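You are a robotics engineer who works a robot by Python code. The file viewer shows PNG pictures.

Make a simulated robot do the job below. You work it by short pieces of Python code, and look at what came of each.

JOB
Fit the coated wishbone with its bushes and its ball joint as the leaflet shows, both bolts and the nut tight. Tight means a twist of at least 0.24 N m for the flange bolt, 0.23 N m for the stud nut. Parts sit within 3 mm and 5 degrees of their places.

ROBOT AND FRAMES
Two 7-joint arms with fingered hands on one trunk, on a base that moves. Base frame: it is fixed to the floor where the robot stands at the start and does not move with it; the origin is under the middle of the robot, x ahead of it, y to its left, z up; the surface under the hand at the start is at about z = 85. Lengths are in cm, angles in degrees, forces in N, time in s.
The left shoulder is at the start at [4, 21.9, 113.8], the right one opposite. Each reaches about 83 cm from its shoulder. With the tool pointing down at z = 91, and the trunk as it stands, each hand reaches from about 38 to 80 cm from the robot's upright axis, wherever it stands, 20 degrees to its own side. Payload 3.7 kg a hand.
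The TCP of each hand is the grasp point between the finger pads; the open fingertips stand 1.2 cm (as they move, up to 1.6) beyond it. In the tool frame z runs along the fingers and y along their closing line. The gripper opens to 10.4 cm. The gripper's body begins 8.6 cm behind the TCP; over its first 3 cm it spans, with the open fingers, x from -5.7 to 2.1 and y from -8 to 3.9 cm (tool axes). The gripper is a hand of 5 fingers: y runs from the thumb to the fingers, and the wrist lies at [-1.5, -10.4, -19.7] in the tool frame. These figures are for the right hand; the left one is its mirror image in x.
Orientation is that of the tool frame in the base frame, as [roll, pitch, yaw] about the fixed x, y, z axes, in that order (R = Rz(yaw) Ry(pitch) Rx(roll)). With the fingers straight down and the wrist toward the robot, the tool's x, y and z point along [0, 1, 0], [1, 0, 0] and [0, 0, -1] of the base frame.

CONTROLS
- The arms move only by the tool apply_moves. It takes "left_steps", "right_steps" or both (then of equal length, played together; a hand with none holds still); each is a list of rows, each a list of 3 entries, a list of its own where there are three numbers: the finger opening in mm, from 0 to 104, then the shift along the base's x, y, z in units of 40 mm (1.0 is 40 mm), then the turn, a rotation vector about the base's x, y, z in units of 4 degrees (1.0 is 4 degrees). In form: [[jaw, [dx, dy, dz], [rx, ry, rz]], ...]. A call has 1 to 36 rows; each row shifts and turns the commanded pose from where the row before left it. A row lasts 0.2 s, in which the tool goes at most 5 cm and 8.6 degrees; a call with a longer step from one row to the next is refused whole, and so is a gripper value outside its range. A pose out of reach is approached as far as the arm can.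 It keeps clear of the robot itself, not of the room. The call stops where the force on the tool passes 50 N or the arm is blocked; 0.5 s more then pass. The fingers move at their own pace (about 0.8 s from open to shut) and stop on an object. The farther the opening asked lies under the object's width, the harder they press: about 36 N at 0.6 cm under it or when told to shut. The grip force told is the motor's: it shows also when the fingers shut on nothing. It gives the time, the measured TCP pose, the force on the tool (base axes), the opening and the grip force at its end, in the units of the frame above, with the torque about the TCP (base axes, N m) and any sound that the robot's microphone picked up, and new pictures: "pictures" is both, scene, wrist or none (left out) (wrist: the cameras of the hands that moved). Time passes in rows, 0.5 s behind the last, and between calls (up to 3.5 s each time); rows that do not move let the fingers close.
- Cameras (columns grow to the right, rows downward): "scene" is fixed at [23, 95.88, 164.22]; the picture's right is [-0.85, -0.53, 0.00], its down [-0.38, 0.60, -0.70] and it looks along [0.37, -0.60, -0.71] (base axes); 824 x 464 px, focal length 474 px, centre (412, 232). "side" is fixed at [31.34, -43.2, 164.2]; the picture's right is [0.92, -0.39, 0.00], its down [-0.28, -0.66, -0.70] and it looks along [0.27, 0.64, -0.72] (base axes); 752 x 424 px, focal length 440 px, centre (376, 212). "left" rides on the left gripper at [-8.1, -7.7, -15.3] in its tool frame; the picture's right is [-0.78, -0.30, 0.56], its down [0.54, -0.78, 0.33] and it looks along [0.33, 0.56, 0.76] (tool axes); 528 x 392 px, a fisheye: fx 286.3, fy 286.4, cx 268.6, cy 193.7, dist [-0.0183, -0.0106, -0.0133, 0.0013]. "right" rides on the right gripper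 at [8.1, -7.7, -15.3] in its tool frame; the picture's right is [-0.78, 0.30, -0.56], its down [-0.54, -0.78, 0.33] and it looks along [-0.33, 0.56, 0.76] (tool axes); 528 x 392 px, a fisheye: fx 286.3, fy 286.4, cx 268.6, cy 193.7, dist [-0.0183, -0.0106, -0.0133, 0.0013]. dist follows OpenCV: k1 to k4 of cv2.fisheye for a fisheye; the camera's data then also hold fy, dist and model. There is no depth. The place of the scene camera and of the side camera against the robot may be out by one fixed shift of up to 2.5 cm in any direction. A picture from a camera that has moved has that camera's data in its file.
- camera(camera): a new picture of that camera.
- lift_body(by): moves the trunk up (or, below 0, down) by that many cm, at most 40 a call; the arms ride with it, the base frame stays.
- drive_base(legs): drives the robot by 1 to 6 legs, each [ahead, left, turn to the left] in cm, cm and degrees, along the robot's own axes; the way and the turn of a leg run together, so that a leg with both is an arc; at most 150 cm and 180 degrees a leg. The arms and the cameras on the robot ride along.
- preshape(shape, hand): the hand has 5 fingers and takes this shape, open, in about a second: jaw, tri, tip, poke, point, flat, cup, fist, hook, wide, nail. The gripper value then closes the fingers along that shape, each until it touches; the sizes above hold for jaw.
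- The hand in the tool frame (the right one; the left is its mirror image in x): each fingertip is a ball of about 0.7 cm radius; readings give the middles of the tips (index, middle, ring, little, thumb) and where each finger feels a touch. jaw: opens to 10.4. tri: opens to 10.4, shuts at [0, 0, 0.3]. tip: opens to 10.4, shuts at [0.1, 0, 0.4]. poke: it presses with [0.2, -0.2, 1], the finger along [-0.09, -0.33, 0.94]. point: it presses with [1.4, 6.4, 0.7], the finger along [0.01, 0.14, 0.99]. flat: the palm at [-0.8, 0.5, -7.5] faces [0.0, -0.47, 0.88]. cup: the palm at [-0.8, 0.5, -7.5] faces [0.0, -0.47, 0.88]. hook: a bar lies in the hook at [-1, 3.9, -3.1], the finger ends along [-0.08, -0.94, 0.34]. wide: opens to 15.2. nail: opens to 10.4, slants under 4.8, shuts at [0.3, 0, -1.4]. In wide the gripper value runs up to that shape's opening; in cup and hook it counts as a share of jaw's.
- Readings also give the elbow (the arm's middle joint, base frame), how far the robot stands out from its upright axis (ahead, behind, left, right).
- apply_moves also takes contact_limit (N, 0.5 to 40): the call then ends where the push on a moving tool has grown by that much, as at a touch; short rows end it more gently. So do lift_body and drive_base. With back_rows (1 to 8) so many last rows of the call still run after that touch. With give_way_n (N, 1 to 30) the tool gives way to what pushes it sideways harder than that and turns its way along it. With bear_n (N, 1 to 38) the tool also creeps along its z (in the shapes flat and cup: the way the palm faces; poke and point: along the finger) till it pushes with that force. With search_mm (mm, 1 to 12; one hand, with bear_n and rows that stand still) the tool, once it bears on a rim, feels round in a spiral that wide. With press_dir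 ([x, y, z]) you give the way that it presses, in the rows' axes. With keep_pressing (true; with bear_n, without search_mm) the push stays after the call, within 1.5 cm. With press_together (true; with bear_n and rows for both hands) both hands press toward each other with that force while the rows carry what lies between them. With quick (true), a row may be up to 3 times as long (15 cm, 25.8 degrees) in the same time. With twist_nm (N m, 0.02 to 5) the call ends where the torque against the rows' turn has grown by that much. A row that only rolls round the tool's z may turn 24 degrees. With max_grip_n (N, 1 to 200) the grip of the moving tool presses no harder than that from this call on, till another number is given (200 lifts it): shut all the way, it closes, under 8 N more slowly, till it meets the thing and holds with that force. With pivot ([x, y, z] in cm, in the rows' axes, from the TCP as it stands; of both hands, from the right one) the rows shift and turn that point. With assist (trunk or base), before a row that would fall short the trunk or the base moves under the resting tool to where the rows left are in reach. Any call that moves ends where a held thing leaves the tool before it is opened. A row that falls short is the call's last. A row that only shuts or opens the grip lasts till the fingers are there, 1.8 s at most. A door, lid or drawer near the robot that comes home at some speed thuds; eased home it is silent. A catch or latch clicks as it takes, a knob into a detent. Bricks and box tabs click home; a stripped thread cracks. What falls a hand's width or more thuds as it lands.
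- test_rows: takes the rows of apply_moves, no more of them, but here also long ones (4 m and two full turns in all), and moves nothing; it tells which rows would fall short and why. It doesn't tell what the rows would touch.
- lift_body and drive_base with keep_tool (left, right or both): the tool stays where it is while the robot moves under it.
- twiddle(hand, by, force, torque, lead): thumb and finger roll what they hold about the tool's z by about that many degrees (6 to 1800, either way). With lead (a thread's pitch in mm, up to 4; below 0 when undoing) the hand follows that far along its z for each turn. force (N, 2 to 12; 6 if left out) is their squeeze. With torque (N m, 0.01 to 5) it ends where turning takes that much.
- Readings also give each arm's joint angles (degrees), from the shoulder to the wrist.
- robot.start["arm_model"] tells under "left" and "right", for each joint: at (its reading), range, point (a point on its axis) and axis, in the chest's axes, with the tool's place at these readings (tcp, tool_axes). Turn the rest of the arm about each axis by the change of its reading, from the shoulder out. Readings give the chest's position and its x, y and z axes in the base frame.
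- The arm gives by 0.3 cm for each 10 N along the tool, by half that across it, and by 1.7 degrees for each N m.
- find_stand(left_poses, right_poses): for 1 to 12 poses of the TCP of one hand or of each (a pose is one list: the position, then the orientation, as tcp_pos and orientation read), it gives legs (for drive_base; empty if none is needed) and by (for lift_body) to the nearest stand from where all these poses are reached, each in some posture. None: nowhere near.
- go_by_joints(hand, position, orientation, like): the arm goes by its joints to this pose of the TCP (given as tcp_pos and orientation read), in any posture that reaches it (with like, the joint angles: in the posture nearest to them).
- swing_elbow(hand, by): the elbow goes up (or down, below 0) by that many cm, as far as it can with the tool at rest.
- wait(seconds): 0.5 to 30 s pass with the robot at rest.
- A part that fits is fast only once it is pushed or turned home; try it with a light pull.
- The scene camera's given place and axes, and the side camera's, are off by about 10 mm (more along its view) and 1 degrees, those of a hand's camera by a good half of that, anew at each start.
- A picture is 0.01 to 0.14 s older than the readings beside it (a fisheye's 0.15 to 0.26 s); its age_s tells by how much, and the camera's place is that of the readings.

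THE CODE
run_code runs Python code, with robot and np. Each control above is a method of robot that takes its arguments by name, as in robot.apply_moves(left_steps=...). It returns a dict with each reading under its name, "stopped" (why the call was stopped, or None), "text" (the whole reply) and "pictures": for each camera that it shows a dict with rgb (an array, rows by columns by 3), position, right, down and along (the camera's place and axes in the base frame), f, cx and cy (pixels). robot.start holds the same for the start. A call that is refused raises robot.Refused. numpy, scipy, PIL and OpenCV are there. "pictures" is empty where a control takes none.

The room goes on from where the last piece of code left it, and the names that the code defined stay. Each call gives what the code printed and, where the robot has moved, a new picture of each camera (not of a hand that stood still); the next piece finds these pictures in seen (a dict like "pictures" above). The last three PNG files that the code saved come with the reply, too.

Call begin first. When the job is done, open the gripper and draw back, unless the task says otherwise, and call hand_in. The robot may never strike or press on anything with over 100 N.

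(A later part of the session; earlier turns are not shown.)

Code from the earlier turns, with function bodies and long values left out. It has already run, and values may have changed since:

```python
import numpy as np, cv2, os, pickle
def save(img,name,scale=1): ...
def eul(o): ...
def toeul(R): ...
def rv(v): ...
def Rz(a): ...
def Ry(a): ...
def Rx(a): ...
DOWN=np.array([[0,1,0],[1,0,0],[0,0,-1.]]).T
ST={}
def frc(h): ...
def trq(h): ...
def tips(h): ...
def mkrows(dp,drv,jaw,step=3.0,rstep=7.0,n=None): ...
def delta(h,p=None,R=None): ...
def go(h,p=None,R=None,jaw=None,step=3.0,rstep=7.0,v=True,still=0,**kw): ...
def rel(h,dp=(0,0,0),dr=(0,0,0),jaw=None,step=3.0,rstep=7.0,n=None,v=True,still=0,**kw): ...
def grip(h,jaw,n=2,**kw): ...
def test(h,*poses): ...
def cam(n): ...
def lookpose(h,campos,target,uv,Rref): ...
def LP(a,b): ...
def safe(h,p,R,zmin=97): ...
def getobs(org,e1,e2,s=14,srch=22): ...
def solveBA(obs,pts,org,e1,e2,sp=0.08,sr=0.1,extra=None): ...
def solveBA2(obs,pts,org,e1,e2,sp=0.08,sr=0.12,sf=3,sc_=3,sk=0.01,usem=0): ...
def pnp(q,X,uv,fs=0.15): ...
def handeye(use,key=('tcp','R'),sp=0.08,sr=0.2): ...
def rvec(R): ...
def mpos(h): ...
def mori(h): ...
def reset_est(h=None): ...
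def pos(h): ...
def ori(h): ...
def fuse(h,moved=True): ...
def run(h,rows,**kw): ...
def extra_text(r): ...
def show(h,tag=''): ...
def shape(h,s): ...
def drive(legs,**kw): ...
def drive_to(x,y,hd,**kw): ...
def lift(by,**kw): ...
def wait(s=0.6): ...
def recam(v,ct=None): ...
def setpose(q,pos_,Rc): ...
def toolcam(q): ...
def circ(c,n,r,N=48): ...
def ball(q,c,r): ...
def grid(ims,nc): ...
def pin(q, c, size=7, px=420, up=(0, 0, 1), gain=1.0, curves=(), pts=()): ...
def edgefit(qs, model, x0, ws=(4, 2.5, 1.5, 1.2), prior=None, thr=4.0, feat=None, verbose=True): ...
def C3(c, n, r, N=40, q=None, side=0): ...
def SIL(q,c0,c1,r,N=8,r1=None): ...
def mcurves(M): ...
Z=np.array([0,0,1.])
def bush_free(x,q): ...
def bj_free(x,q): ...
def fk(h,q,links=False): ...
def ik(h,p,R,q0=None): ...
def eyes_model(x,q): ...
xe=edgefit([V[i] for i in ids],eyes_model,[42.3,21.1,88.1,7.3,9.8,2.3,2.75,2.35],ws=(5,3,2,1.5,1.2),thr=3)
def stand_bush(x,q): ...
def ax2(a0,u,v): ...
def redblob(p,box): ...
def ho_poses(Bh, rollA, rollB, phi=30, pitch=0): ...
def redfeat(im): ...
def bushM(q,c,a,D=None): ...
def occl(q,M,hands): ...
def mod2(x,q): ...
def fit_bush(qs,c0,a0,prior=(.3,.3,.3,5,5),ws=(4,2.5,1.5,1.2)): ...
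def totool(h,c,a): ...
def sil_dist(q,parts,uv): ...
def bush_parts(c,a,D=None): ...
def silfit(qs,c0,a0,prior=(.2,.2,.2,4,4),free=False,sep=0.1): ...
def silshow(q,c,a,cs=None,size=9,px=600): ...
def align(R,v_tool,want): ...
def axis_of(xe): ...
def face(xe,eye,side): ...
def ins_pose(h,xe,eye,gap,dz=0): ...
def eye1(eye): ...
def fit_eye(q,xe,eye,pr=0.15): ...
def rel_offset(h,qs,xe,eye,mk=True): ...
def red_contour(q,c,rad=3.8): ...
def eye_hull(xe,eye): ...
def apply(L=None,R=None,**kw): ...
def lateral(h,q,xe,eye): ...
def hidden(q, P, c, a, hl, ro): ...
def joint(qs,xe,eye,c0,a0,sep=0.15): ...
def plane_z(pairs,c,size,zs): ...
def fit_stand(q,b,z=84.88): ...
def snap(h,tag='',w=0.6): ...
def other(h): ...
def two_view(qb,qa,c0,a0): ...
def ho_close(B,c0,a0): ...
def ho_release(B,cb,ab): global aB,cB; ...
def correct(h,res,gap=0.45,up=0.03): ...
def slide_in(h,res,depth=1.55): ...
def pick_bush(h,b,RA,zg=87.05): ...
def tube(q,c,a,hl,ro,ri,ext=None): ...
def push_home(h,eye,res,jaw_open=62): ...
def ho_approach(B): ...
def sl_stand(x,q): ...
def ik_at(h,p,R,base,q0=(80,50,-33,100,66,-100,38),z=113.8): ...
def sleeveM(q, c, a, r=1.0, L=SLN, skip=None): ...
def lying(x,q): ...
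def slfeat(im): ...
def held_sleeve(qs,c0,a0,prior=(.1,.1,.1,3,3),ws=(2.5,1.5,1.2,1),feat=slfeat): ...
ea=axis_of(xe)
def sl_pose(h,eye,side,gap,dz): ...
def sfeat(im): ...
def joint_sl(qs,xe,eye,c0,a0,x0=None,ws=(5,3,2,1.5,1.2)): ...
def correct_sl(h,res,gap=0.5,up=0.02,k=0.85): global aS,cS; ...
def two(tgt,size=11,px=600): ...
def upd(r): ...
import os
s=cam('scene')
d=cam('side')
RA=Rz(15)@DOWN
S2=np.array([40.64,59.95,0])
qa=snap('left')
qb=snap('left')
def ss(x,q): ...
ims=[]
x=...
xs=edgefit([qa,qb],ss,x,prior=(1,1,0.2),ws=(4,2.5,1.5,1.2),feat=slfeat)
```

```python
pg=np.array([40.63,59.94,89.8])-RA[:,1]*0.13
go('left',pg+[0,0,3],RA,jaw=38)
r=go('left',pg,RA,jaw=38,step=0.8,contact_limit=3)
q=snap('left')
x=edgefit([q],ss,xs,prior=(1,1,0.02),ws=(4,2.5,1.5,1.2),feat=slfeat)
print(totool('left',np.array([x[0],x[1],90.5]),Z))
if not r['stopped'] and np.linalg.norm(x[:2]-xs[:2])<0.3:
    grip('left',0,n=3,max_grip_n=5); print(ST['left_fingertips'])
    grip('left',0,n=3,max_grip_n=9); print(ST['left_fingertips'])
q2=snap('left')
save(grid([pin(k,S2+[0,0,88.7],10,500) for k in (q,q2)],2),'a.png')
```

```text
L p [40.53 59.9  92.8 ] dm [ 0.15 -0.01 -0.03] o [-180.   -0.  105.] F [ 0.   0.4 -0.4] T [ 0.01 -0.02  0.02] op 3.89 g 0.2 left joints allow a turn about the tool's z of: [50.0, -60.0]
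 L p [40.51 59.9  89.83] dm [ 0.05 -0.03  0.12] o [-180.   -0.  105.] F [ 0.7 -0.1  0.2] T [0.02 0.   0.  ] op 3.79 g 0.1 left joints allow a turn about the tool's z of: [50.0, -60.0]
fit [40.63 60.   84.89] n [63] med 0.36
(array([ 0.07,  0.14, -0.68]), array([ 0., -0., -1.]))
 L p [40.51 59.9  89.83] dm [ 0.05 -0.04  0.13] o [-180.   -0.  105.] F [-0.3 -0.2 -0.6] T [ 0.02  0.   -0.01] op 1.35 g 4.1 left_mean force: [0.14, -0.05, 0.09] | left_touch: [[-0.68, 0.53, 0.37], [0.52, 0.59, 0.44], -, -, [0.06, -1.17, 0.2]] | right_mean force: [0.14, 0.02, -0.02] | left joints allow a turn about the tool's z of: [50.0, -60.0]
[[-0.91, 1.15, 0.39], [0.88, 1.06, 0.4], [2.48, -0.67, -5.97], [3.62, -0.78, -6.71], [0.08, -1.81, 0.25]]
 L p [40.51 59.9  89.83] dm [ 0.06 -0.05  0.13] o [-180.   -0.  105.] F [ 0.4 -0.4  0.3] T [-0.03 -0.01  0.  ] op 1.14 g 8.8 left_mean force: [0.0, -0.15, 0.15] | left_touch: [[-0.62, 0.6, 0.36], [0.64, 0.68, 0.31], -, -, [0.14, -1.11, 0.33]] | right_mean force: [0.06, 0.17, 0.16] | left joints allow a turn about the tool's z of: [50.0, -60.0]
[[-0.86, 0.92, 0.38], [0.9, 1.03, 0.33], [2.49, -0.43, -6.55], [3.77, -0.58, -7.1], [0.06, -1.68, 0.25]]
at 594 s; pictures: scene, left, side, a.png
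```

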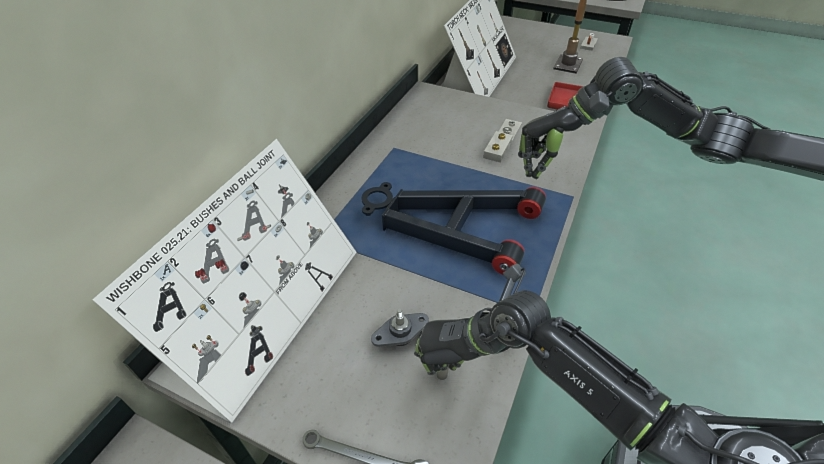

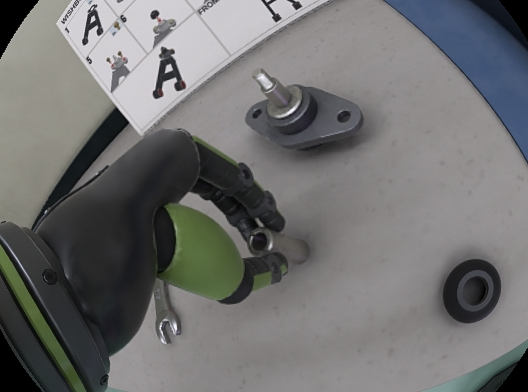

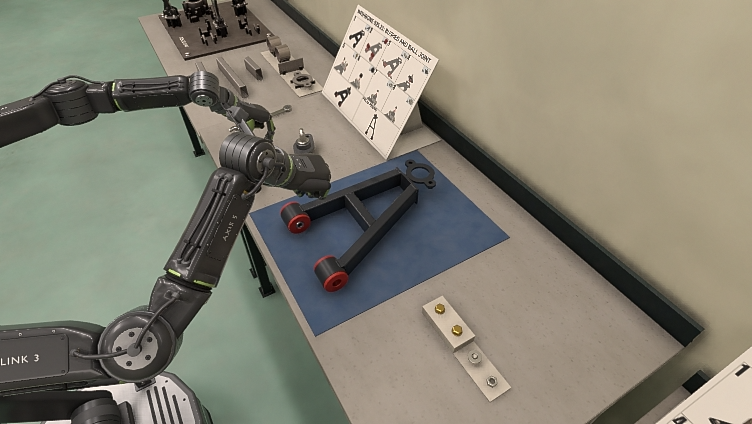

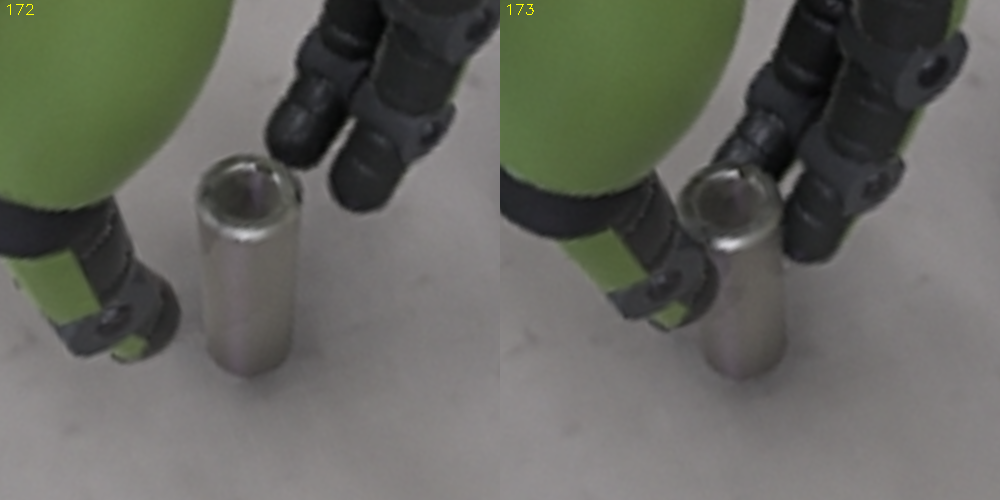

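```python
rel('left',[0,0,0.8],n=3,still=2)
op0=ST['left_opening']
if op0>0.9:
    rel('left',[0,0,2],n=4,still=3)
q=snap('left'); qt=toolcam(q)
def hs(x,q):
    a=np.array([x[3],x[4],1.]); a/=np.linalg.norm(a); return sleeveM(q,np.array(x[:3]),a,1.0,5.6)
xh=edgefit([qt],hs,[0.05,-0.2,-0.7,0,0.05],prior=(0.1,0.2,0.2,0.1,0.1),ws=(4,2.5,1.5,1.2),feat=slfeat)
save(pin(qt,[0,0,2],10,600,up=(0,0,-1),curves=mcurves(hs(xh,qt))),'a.png')
```

```text
L p [40.5  59.91 90.64] dm [-0.05  0.02  0.09] o [-180.    -0.   104.9] F [ 0.3 -0.3 -1.5] T [ 0.01 -0.01  0.  ] op 1.06 g 9.7 left_mean force: [-0.1, 0.09, -0.72] | left_touch: [[-0.63, 0.6, 0.43], [0.6, 0.6, 0.44], -, -, [0.14, -1.13, 0.29]] | right_mean force: [-0.17, -0.16, 0.06] | left joints allow a turn about the tool's z of: [50.0, -60.0]
 L p [40.49 59.93 92.66] dm [-0.04  0.14  0.07] o [-180.    -0.   104.9] F [ 0.1 -0.6 -0.7] T [-0.02 -0.01  0.  ] op 1.03 g 8.9 left_mean force: [-0.02, 0.14, -0.76] | left_touch: [[-0.56, 0.66, 0.4], [0.55, 0.64, 0.42], -, -, [0.14, -1.14, 0.25]] | right_mean force: [0.03, 0.18, -0.06] | left joints allow a turn about the tool's z of: [50.0, -60.0]
fit [ 0.14 -0.35 -0.85 -0.01  0.05] n [49] med 0.24
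at 597 s; pictures: scene, left, side, a.png
```

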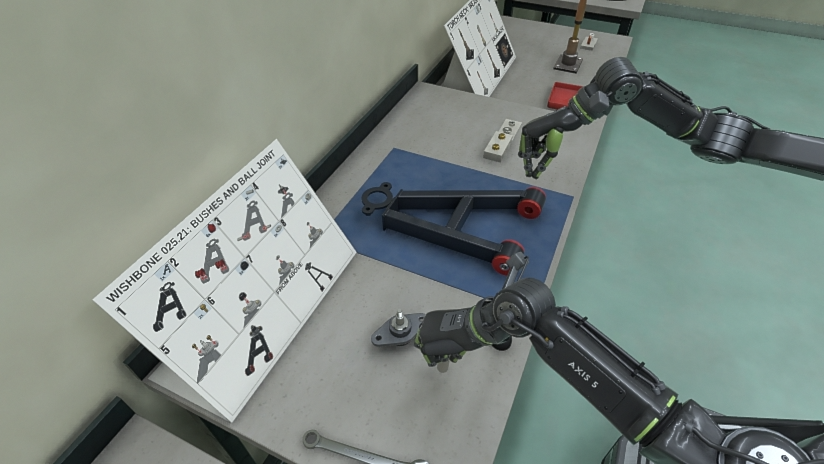

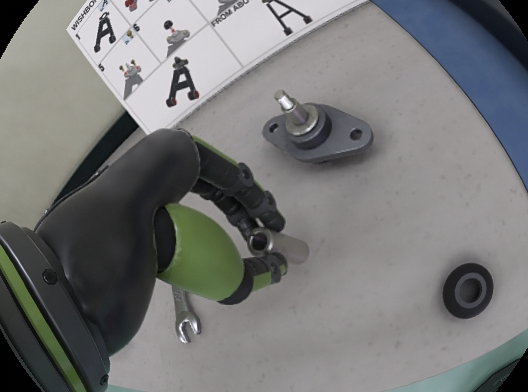

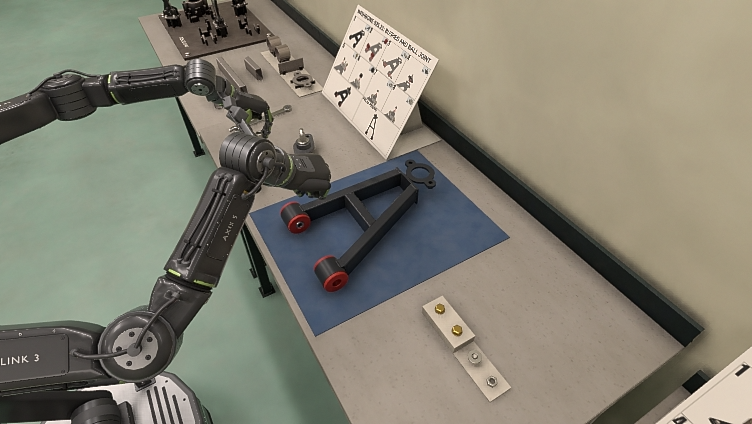

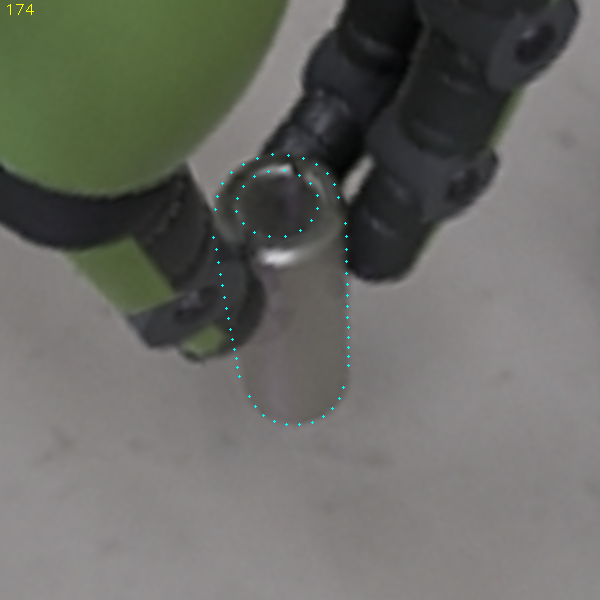

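```python
RA2=Rz(7.5)@Rx(-45)@DOWN; PA2=np.array([42,40,98.])
def Bpose(c,a,back=0,trail=1.3):
    # c: top end in base, a: axis toward the free end
    RB=align(Rz(7.5)@Rx(45)@DOWN,[1,0,0],-a)
    e=c+5.6*a
    return e-RB@np.array([-trail,-0.1,0.27])-back*RB[:,2],RB
a0=np.array([xh[3],xh[4],1]);a0/=np.linalg.norm(a0)
pB,RB=Bpose(PA2+RA2@xh[:3],RA2@a0,6)
print(pB,toeul(RB)); print(ik('left',PA2,RA2),ik('right',pB,RB),ik('right',pB+6*RB[:,2],RB))
shape('right','tri')
go('right',pB+[0,-4,3],RB,jaw=48,max_grip_n=10)
rel('left',[0,0,7],step=1.5)
go('left',PA2+[0,2,2],Rz(7.5)@DOWN,step=1.5)
go('left',PA2,RA2,rstep=4,still=3)
```

```text
[42.85 33.3  99.99] [177.12 -44.26 101.59]
(array([ 70.7,  27.3, -58. ,  63.2,  80.7, -47.9,  38.9]), 0.0) (array([ 65. ,  10.3, -38. ,  61.6,  56.5, -57.9,  40.6]), 0.0) (array([ 62.7,   5.3, -40.7,  56.9,  53.2, -51.8,  41.1]), 0.0)
right tri 9.48 [[0.82, 5.49, 0.34], [-0.89, 5.08, 0.41], [-2.58, -0.69, -5.55], [-3.59, -0.66, -6.19], [0.05, -5.65, 0.14]] None
 R p [ 42.85  29.31 102.99] dm [0.01 0.03 0.02] o [177.1 -44.3 101.6] F [ 0.6 -0.2 -1. ] T [-0.03 -0.02  0.01] op 4.73 g 0.1 left_touch: [[-0.59, 0.67, 0.4], [0.54, 0.71, 0.42], -, -, [0.0, -1.22, 0.35]] | right joints allow a turn about the tool's z of: [70.0, -60.0]
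 L p [40.5  59.93 99.66] dm [ 0.01 -0.01  0.01] o [-179.9   -0.   104.9] F [ 0.2 -0.3  0.5] T [-0.01 -0.02  0.  ] op 0.88 g 8.8 left_touch: [[-0.56, 0.65, 0.42], [0.6, 0.72, 0.52], -, -, [0.09, -1.18, 0.25]] | left joints allow a turn about the tool's z of: [50.0, -60.0]
 L p [ 42.01  42.01 100.  ] dm [0.06 0.06 0.03] o [180.   -0.   97.5] F [-0.1  0.6 -1.2] T [-0.01 -0.02  0.  ] op 0.88 g 9.4 left_touch: [[-0.59, 0.62, 0.42], [0.49, 0.68, 0.5], -, -, [0.0, -1.15, 0.31]] | left joints allow a turn about the tool's z of: [60.0, -50.0]
 L p [42.03 39.98 98.01] dm [ 0.12 -0.1   0.02] o [-180.    45.    97.5] F [-0.5 -0.7 -1.4] T [-0.03  0.    0.  ] op 0.95 g 8.6 left_mean force: [0.09, 0.0, -0.88] | left_touch: [[-0.47, 0.61, 0.37], [0.58, 0.57, 0.46], -, -, [0.08, -1.17, 0.35]] | right_mean force: [-0.28, 0.28, 0.13] | left joints allow a turn about the tool's z of: [50.0, -70.0]
at 608 s; pictures: scene, right, left, side
```

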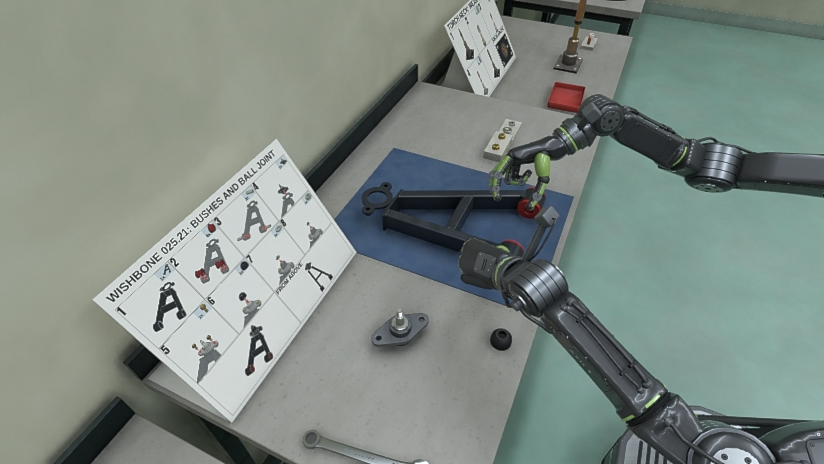

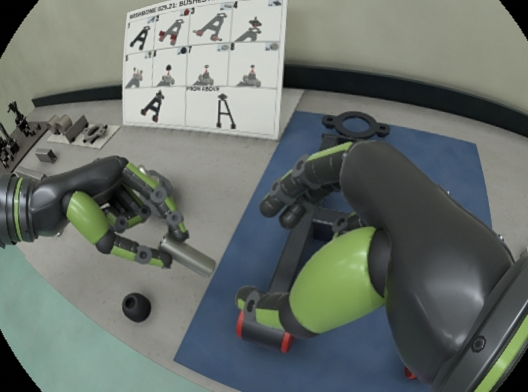

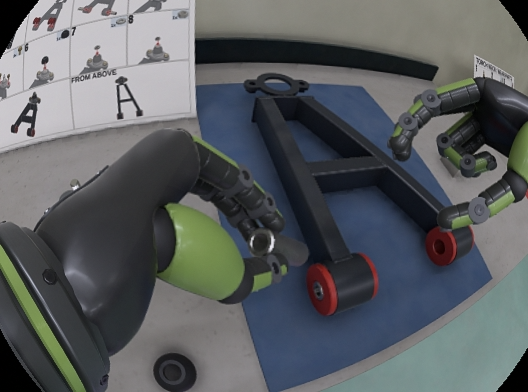

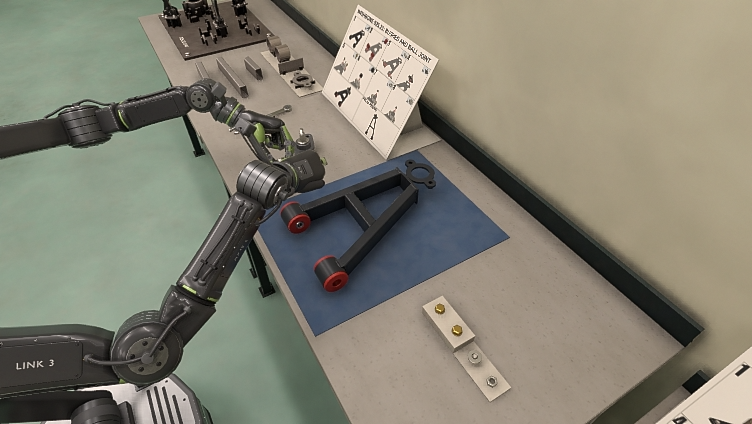

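```python
pB,RB=Bpose(pos('left')+ori('left')@xh[:3],ori('left')@a0,4)
go('right',pB,RB,jaw=44,step=2,contact_limit=3)
qa=snap('left'); qb=snap('right')
def hs2(x,q):
    a=np.array([x[3],x[4],1.]); a/=np.linalg.norm(a)
    o=np.array(x[5:8]) if q['hand']=='right' else np.zeros(3)
    return sleeveM(q,qa['tcp']+qa['R']@np.array(x[:3])+o,qa['R']@a,1.0,5.6)
x=edgefit([qa,qb],hs2,np.r_[xh,0,0,0],prior=(0.1,0.2,0.2,0.1,0.1,.15,.15,.15),ws=(5,3,2,1.5,1.2))
cc=qa['tcp']+qa['R']@[0,0,2]
save(grid([pin(q,cc,10,600,curves=mcurves(hs2(x,q))) for q in (qa,qb)],2),'a.png'); print(ST['left_fingertips'])
```

```text
R p [42.68 34.69 98.54] dm [-0.09  0.1  -0.1 ] o [177.1 -44.3 101.6] F [-0.3 -0.2  1.1] T [-0.02  0.03  0.01] op 4.35 g 0.0 left_touch: [[-0.54, 0.6, 0.4], [0.52, 0.55, 0.45], -, -, [0.06, -1.2, 0.27]] | right joints allow a turn about the tool's z of: [60.0, -50.0]
fit [ 0.05 -0.43 -0.66  0.03  0.05  0.14  0.06 -0.1 ] n [49, 55] med 0.22
[[-0.84, 0.98, 0.36], [0.9, 0.96, 0.35], [2.49, -0.43, -6.55], [3.77, -0.58, -7.1], [0.03, -1.65, 0.33]]
at 613 s; pictures: scene, right, side, a.png
```

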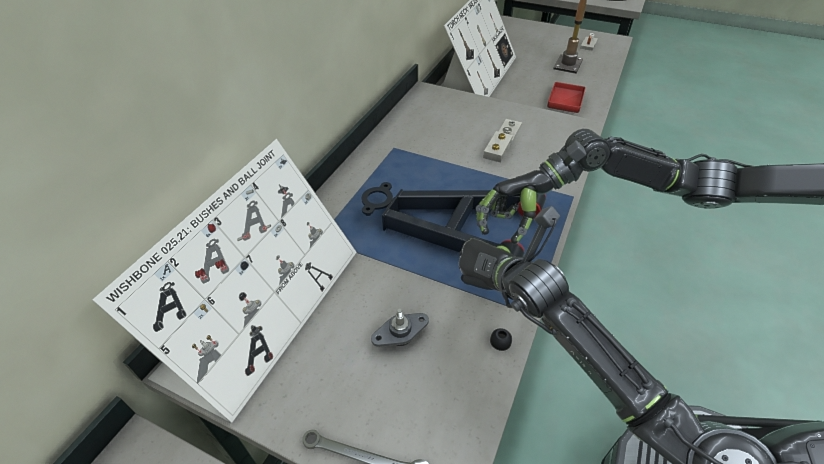

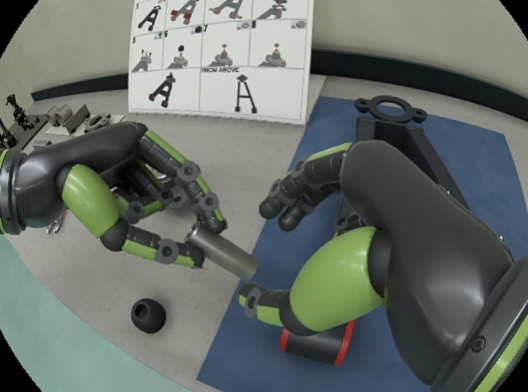

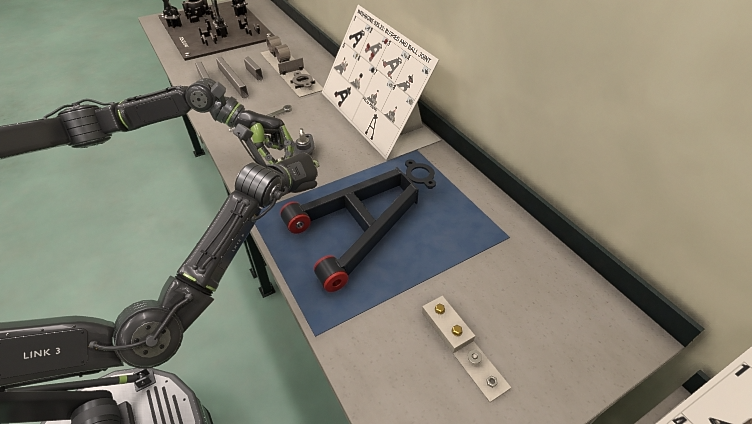

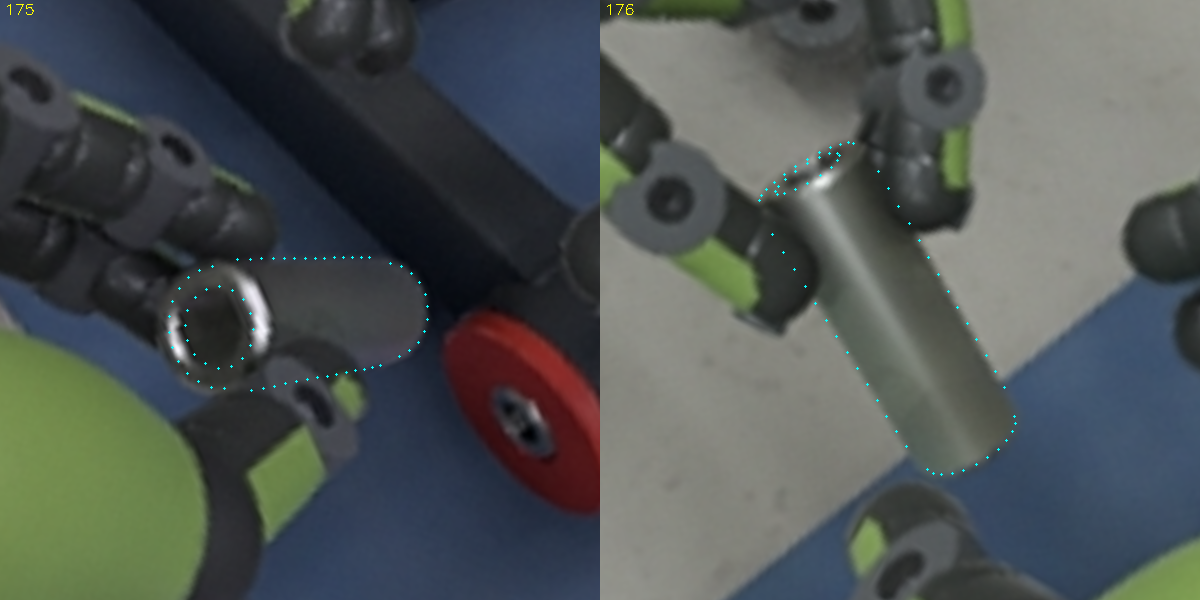

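```python
aa=np.array([x[3],x[4],1]);aa/=np.linalg.norm(aa)
cT=qa['tcp']+qa['R']@x[:3]+x[5:8]; aT=qa['R']@aa
pB,RB=Bpose(cT,aT,0,1.35)
go('right',pB-2*RB[:,2],RB,jaw=40,step=1,contact_limit=2)
r=go('right',pB,RB,jaw=36,step=0.7,contact_limit=2,still=1)
qa=snap('left'); qb=snap('right')
x=edgefit([qa,qb],hs2,x,prior=(0.05,0.05,0.05,0.03,0.03,.15,.15,.15),ws=(3,2,1.5,1.2))
aa=np.array([x[3],x[4],1]);aa/=np.linalg.norm(aa)
cT=qa['tcp']+qa['R']@x[:3]+x[5:8]; aT=qa['R']@aa
print(totool('right',cT+5.6*aT,-aT), ST['right_fingertips'])
save(grid([pin(q,cc,10,600,curves=mcurves(hs2(x,q))) for q in (qa,qb)],2),'a.png')
```

```text
R p [42.55 36.01 96.79] dm [-0.16  0.   -0.02] o [176.9 -46.9 101.7] F [0.1 0.  0.5] T [-0.02 -0.03  0.  ] op 4.0 g 0.1 left_touch: [[-0.49, 0.56, 0.46], [0.61, 0.64, 0.33], -, -, [0.11, -1.16, 0.25]] | right joints allow a turn about the tool's z of: [60.0, -50.0]
 R p [42.4  37.46 95.42] dm [ 0.06  0.01 -0.  ] o [177.  -46.9 101.7] F [-0.4 -0.2  0.2] T [-0.01  0.    0.02] op 3.63 g 0.0 left_touch: [[-0.53, 0.64, 0.47], [0.53, 0.61, 0.42], -, -, [0.12, -1.23, 0.32]] | right joints allow a turn about the tool's z of: [60.0, -50.0]
fit [ 0.05 -0.45 -0.67  0.03  0.06  0.05  0.05 -0.17] n [50, 60] med 0.25
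(array([-1.38, -0.18,  0.31]), array([ 1.  , -0.01, -0.  ])) [[0.74, 2.42, 0.42], [-0.9, 2.54, 0.43], [-2.56, -0.74, -5.5], [-3.73, -0.8, -6.14], [0.03, -2.56, 0.28]]
at 617 s; pictures: scene, right, side, a.png
```

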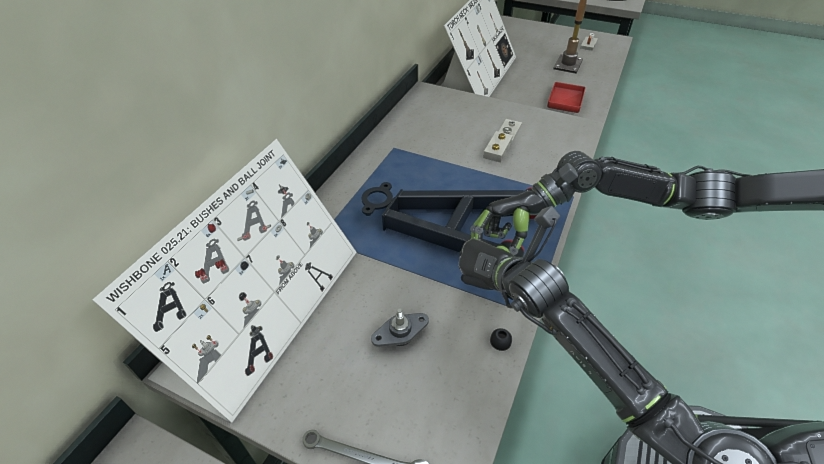

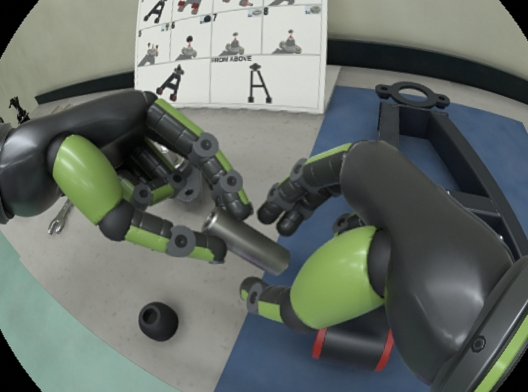

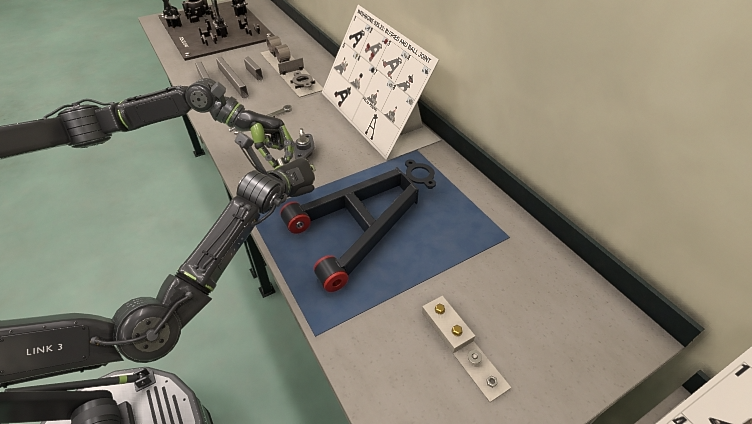

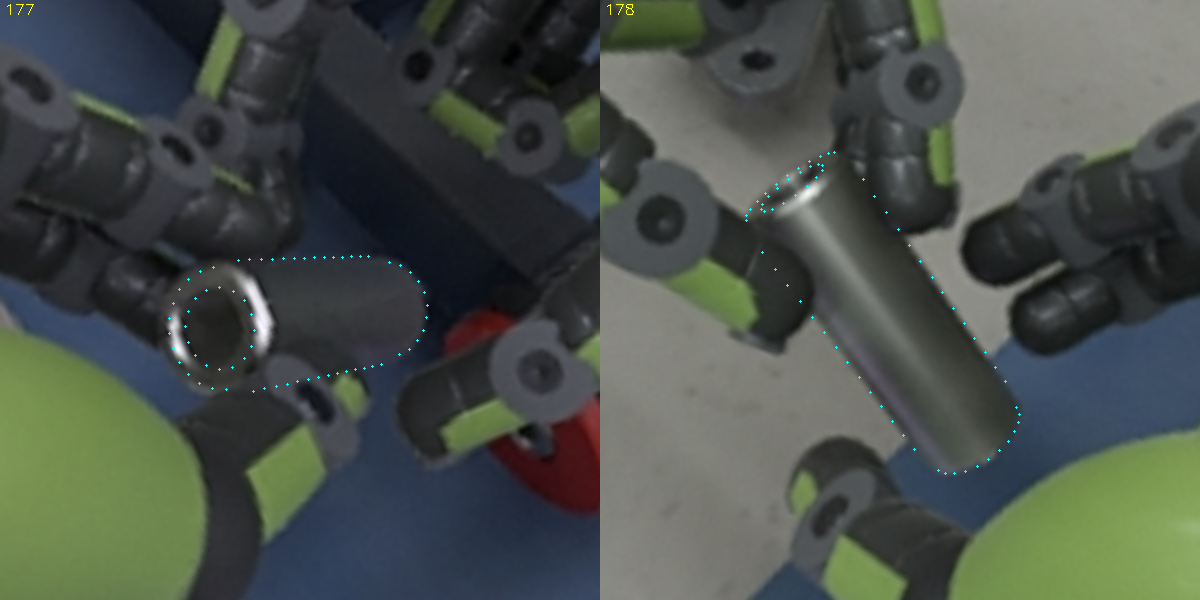

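```python
grip('right',0,n=3,max_grip_n=5); print(ST['right_fingertips'])
grip('right',0,n=4,max_grip_n=10); print(ST['right_fingertips']); show('left')
qa=snap('left'); qb=snap('right')
x=edgefit([qa,qb],hs2,x,prior=(0.1,0.1,0.1,0.06,0.06,.05,.05,.05),ws=(3,2,1.5,1.2))
aa=np.array([x[3],x[4],1]);aa/=np.linalg.norm(aa)
cT=qa['tcp']+qa['R']@x[:3]+x[5:8]; aT=qa['R']@aa
print(totool('right',cT+5.6*aT,-aT))
save(grid([pin(q,cc,10,600,curves=mcurves(hs2(x,q))) for q in (qa,qb)],2),'a.png')
```

```text
R p [42.4  37.46 95.42] dm [0.08 0.01 0.04] o [177.  -46.9 101.7] F [0.4 0.5 0.5] T [-0.03  0.03 -0.03] op 1.07 g 4.9 left_mean force: [-0.27, -0.21, -0.97] | left_touch: [[-0.47, 0.67, 0.38], [0.61, 0.59, 0.36], -, -, [0.02, -1.13, 0.28]] | right_mean force: [0.06, 0.05, 0.12] | right_touch: [[0.92, 0.84, 0.39], [-0.83, 0.7, 0.39], -, -, [0.0, -1.13, 0.46]] | right joints allow a turn about the tool's z of: [60.0, -50.0]
[[0.9, 1.31, 0.49], [-0.8, 1.29, 0.49], [-2.45, -0.7, -6.18], [-3.59, -0.82, -6.67], [0.06, -1.67, 0.27]]
 R p [42.4  37.46 95.42] dm [0.07 0.01 0.02] o [177.  -46.9 101.7] F [-0.2  0.5 -0.3] T [-0.03  0.   -0.04] op 1.28 g 9.7 left_mean force: [-0.72, -0.18, -1.22] | left_touch: [[-0.51, 0.63, 0.41], [0.54, 0.54, 0.36], -, -, [0.08, -1.18, 0.3]] | right_mean force: [0.46, 0.13, 0.31] | right_touch: [[0.88, 0.79, 0.41], [-0.84, 0.76, 0.25], -, -, [-0.03, -1.12, 0.38]] | right joints allow a turn about the tool's z of: [60.0, -50.0]
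[[0.9, 1.27, 0.39], [-0.75, 1.31, 0.42], [-2.49, -0.49, -6.47], [-3.68, -0.64, -7.04], [0.06, -1.67, 0.27]]
 L p [42.03 39.98 98.01] dm [-0.04 -0.    0.01] o [-180.    45.    97.5] F [-1.4  0.  -0.7] T [ 0.03 -0.01 -0.03] op 0.9 g 8.7 left_mean force: [-0.72, -0.18, -1.22] | left_touch: [[-0.51, 0.63, 0.41], [0.54, 0.54, 0.36], -, -, [0.08, -1.18, 0.3]] | right_mean force: [0.46, 0.13, 0.31] | right_touch: [[0.88, 0.79, 0.41], [-0.84, 0.76, 0.25], -, -, [-0.03, -1.12, 0.38]] | right joints allow a turn about the tool's z of: [60.0, -50.0]
fit [ 0.02 -0.51 -0.7   0.05  0.07  0.06  0.05 -0.18] n [40, 55] med 0.32
(array([-1.36, -0.16,  0.35]), array([ 1.  , -0.02, -0.01]))
at 621 s; pictures: scene, right, side, a.png
```

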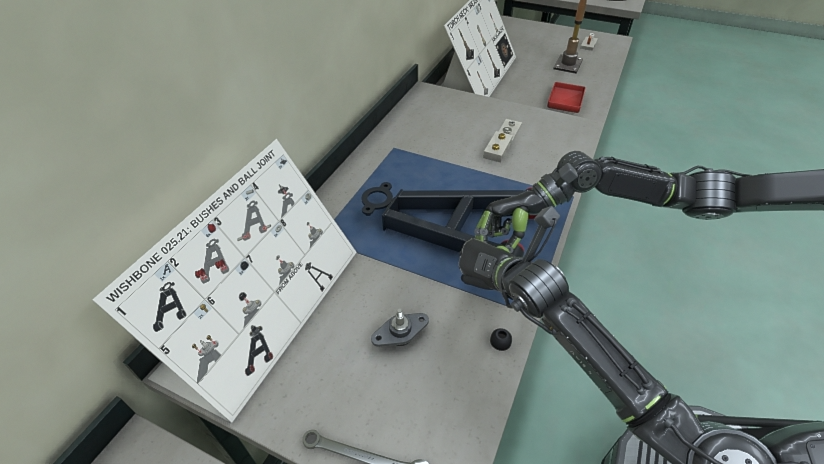

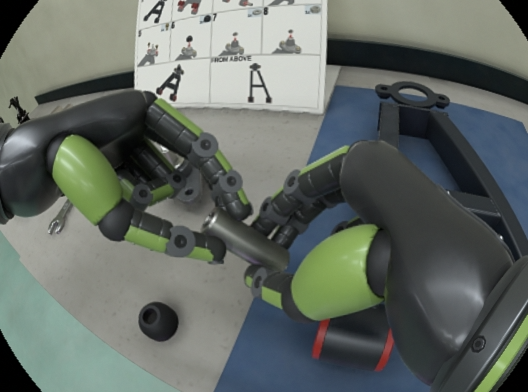

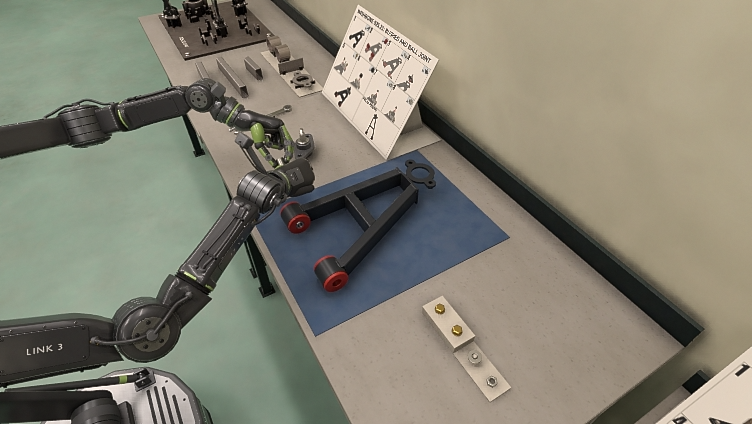

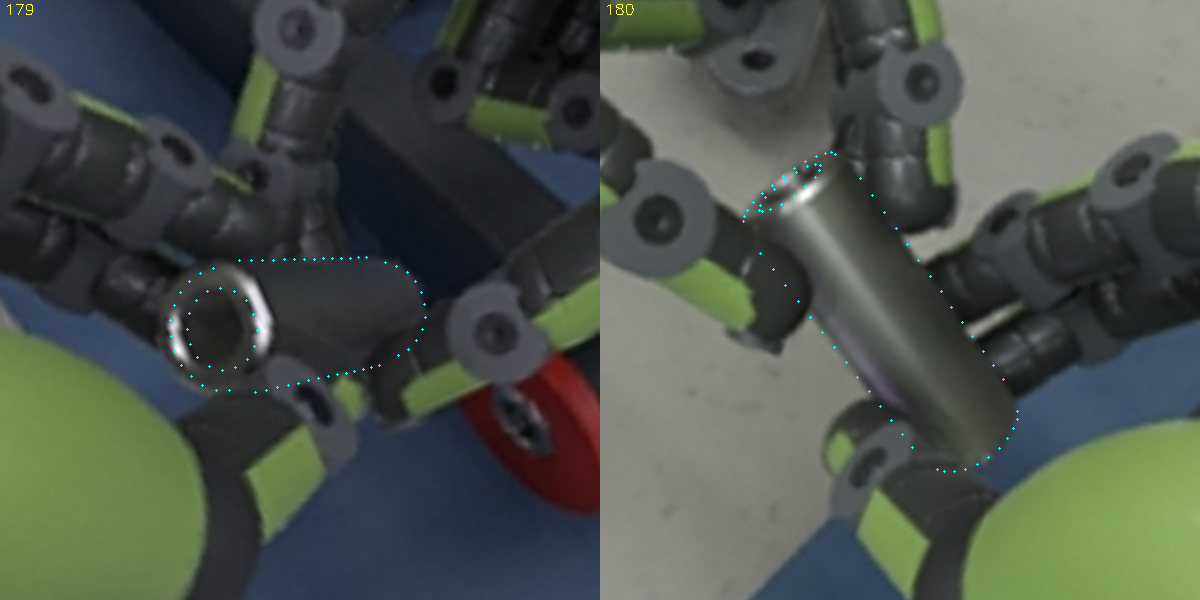

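```python
grip('left',40,n=3)
rel('left',-4*ori('left')[:,2],step=1,still=2)
go('left',pos('left')+[-2,6,5],Rz(7.5)@Rx(-25)@DOWN)
show('right')
go('right',pos('right')+[0,-2,4],Rz(7.5)@DOWN,step=1.5,rstep=4,still=2)
print(ST['right_fingertips'])
cS=np.array([-1.36,-0.17,0.35]); aS=np.array([1.,0,0])
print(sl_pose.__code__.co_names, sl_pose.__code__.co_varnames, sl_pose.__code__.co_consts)
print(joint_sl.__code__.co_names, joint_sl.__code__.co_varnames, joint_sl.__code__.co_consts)
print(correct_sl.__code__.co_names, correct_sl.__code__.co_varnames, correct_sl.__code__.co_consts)
p,R=sl_pose('right',-1,-1,1.5,0); print(p,toeul(R), face(xe,-1,-1))
print([f for f in os.listdir('.')], os.listdir('pics')[:5])
```

```text
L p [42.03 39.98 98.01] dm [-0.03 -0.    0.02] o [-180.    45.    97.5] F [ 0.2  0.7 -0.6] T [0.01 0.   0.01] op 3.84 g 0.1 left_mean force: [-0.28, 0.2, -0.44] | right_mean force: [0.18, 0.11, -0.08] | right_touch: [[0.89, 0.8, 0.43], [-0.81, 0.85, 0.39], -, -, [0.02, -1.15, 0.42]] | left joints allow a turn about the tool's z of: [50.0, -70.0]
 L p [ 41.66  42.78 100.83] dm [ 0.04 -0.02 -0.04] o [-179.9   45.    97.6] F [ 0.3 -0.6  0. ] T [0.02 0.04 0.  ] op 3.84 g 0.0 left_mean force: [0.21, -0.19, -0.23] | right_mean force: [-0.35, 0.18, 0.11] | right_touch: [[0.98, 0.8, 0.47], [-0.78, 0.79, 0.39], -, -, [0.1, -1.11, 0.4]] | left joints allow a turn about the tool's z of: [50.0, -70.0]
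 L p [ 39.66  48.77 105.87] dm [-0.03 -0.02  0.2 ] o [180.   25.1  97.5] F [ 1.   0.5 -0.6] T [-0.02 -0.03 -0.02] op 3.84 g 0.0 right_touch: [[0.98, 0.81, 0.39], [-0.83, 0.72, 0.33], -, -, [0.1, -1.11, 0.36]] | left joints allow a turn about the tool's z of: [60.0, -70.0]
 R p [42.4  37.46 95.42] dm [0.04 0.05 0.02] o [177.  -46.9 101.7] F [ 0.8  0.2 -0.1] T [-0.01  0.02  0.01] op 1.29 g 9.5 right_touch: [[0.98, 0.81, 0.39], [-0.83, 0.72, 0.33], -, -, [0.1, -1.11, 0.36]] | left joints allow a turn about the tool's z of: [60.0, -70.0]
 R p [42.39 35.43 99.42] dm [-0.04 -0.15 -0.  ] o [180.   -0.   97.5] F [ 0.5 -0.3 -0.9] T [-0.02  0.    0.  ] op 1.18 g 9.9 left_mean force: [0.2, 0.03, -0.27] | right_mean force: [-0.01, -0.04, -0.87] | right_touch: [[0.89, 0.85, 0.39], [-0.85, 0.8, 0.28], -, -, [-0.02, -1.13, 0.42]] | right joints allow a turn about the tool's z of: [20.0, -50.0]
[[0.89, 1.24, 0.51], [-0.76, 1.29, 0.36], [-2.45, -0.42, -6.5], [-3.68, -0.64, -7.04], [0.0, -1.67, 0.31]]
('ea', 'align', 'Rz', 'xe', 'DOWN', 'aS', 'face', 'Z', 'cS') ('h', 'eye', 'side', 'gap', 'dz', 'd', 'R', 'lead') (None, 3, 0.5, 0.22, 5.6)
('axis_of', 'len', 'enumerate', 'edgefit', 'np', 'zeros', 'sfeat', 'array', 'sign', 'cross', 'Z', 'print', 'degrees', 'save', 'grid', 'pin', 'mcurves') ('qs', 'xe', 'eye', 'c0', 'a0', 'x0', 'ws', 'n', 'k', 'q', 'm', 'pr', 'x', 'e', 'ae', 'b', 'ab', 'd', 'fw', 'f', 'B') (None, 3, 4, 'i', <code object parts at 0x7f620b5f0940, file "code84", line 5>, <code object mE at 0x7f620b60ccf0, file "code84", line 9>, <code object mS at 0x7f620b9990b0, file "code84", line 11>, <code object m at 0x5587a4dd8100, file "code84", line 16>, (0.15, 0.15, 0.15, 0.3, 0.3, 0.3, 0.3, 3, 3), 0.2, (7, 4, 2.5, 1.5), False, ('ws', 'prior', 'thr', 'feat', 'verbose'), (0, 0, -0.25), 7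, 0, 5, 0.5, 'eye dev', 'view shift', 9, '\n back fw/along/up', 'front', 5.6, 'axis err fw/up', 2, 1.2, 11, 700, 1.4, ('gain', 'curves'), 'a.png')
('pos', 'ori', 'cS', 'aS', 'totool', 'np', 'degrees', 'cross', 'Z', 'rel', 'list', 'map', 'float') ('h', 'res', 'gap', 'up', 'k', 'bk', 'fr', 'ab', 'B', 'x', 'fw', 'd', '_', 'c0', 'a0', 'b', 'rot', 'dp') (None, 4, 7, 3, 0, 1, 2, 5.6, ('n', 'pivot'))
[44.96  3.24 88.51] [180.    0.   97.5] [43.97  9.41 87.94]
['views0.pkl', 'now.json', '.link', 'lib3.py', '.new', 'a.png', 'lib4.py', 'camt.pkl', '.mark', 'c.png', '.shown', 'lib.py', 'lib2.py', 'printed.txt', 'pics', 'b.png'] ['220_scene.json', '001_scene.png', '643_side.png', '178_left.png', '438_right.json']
at 629 s; pictures: scene, right, left, side
```

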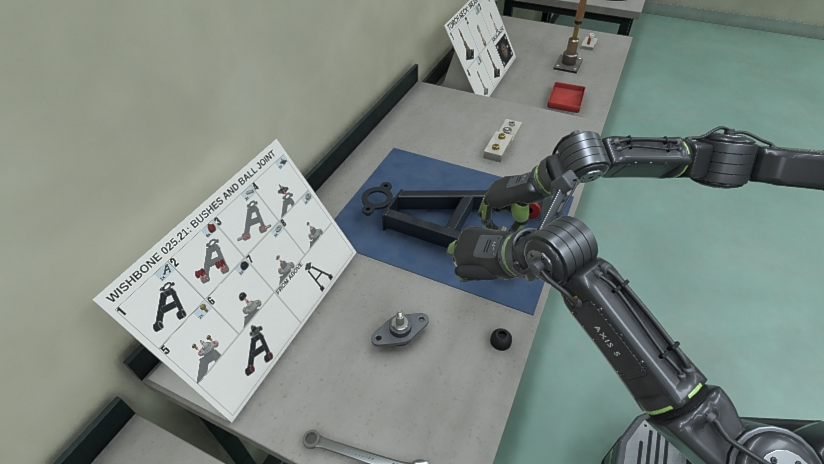

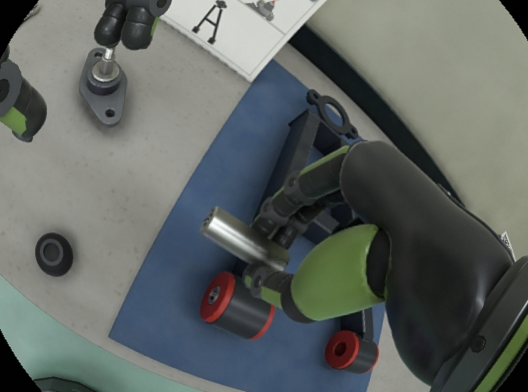

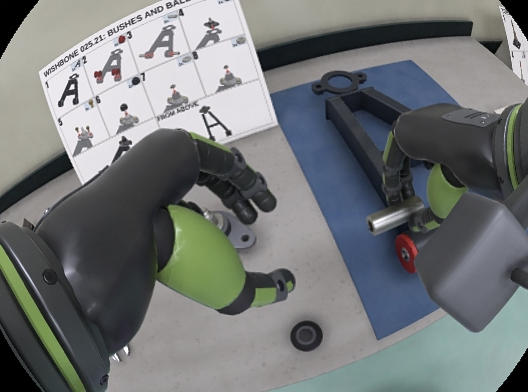

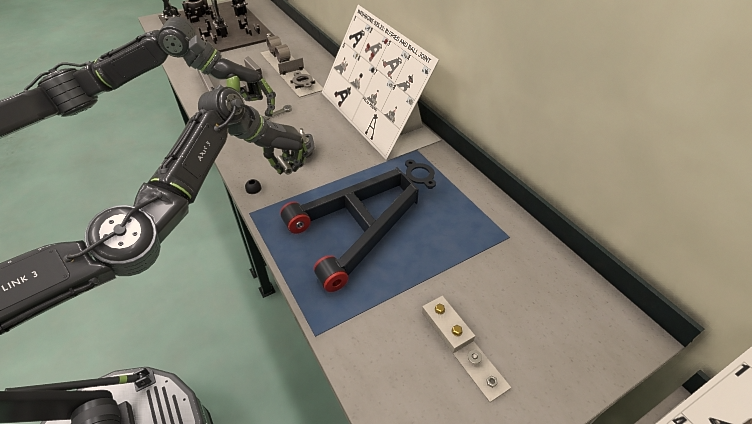

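```python
p,R=sl_pose('right',-1,-1,1.5,0)
go('right',[p[0],p[1],99.4],R,step=2)
go('right',p+[0,0,2],R,step=1.5)
tgt=face(xe,-1,-1)-1.5*ea
pO,RO=lookpose('left',[23.7,12.5,99],tgt,(467,230),Ry(-40)@DOWN)
print(pO,toeul(RO),ik('left',pO,RO)); 
for nm,v in dict(wrist=[1.5,-10.4,-19.7],little=[5.8,0,-5],f=[0,5,0],th=[0,-5,0]).items(): print(nm,pO+RO@np.array(v))
test('left',([30,35,103],RO),(pO,RO))
```

```text
R p [44.97  3.29 99.41] dm [0.06 0.21 0.07] o [180.   -0.   97.5] F [ 0.2  0.4 -0.2] T [-0.02 -0.02  0.  ] op 1.19 g 10.2 right_touch: [[0.87, 0.79, 0.44], [-0.78, 0.78, 0.3], -, -, [0.07, -1.15, 0.37]] | right joints allow a turn about the tool's z of: [80.0, -50.0]
 R p [44.95  3.26 90.53] dm [-0.04  0.05  0.11] o [180.   -0.   97.5] F [ 0.5  0.8 -1.6] T [-0.02 -0.01  0.01] op 1.18 g 9.9 right_touch: [[0.84, 0.81, 0.37], [-0.85, 0.76, 0.49], -, -, [0.1, -1.08, 0.43]] | right joints allow a turn about the tool's z of: [90.0, -60.0]
[40.36 20.55 96.05] [126.81   2.25  91.37] (array([ 67.7,   1.5, -87.3,  77. , -23.6, -69.3,  95.6]), 0.0)
wrist [18.32 21.66 99.46]
little [36.21 26.37 98.82]
f [ 43.35  20.78 100.05]
th [37.37 20.32 92.05]
6 rows: every row is in reach
left fingertips at the last pose, as now bent (base frame): [[42.3, 19.8, 97.9], [42.2, 21.6, 97.8], [35.4, 23.1, 98.6], [34.7, 24.2, 98.8], [38.9, 20.5, 93.5]]
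at 635 s; pictures: scene, right, side
```

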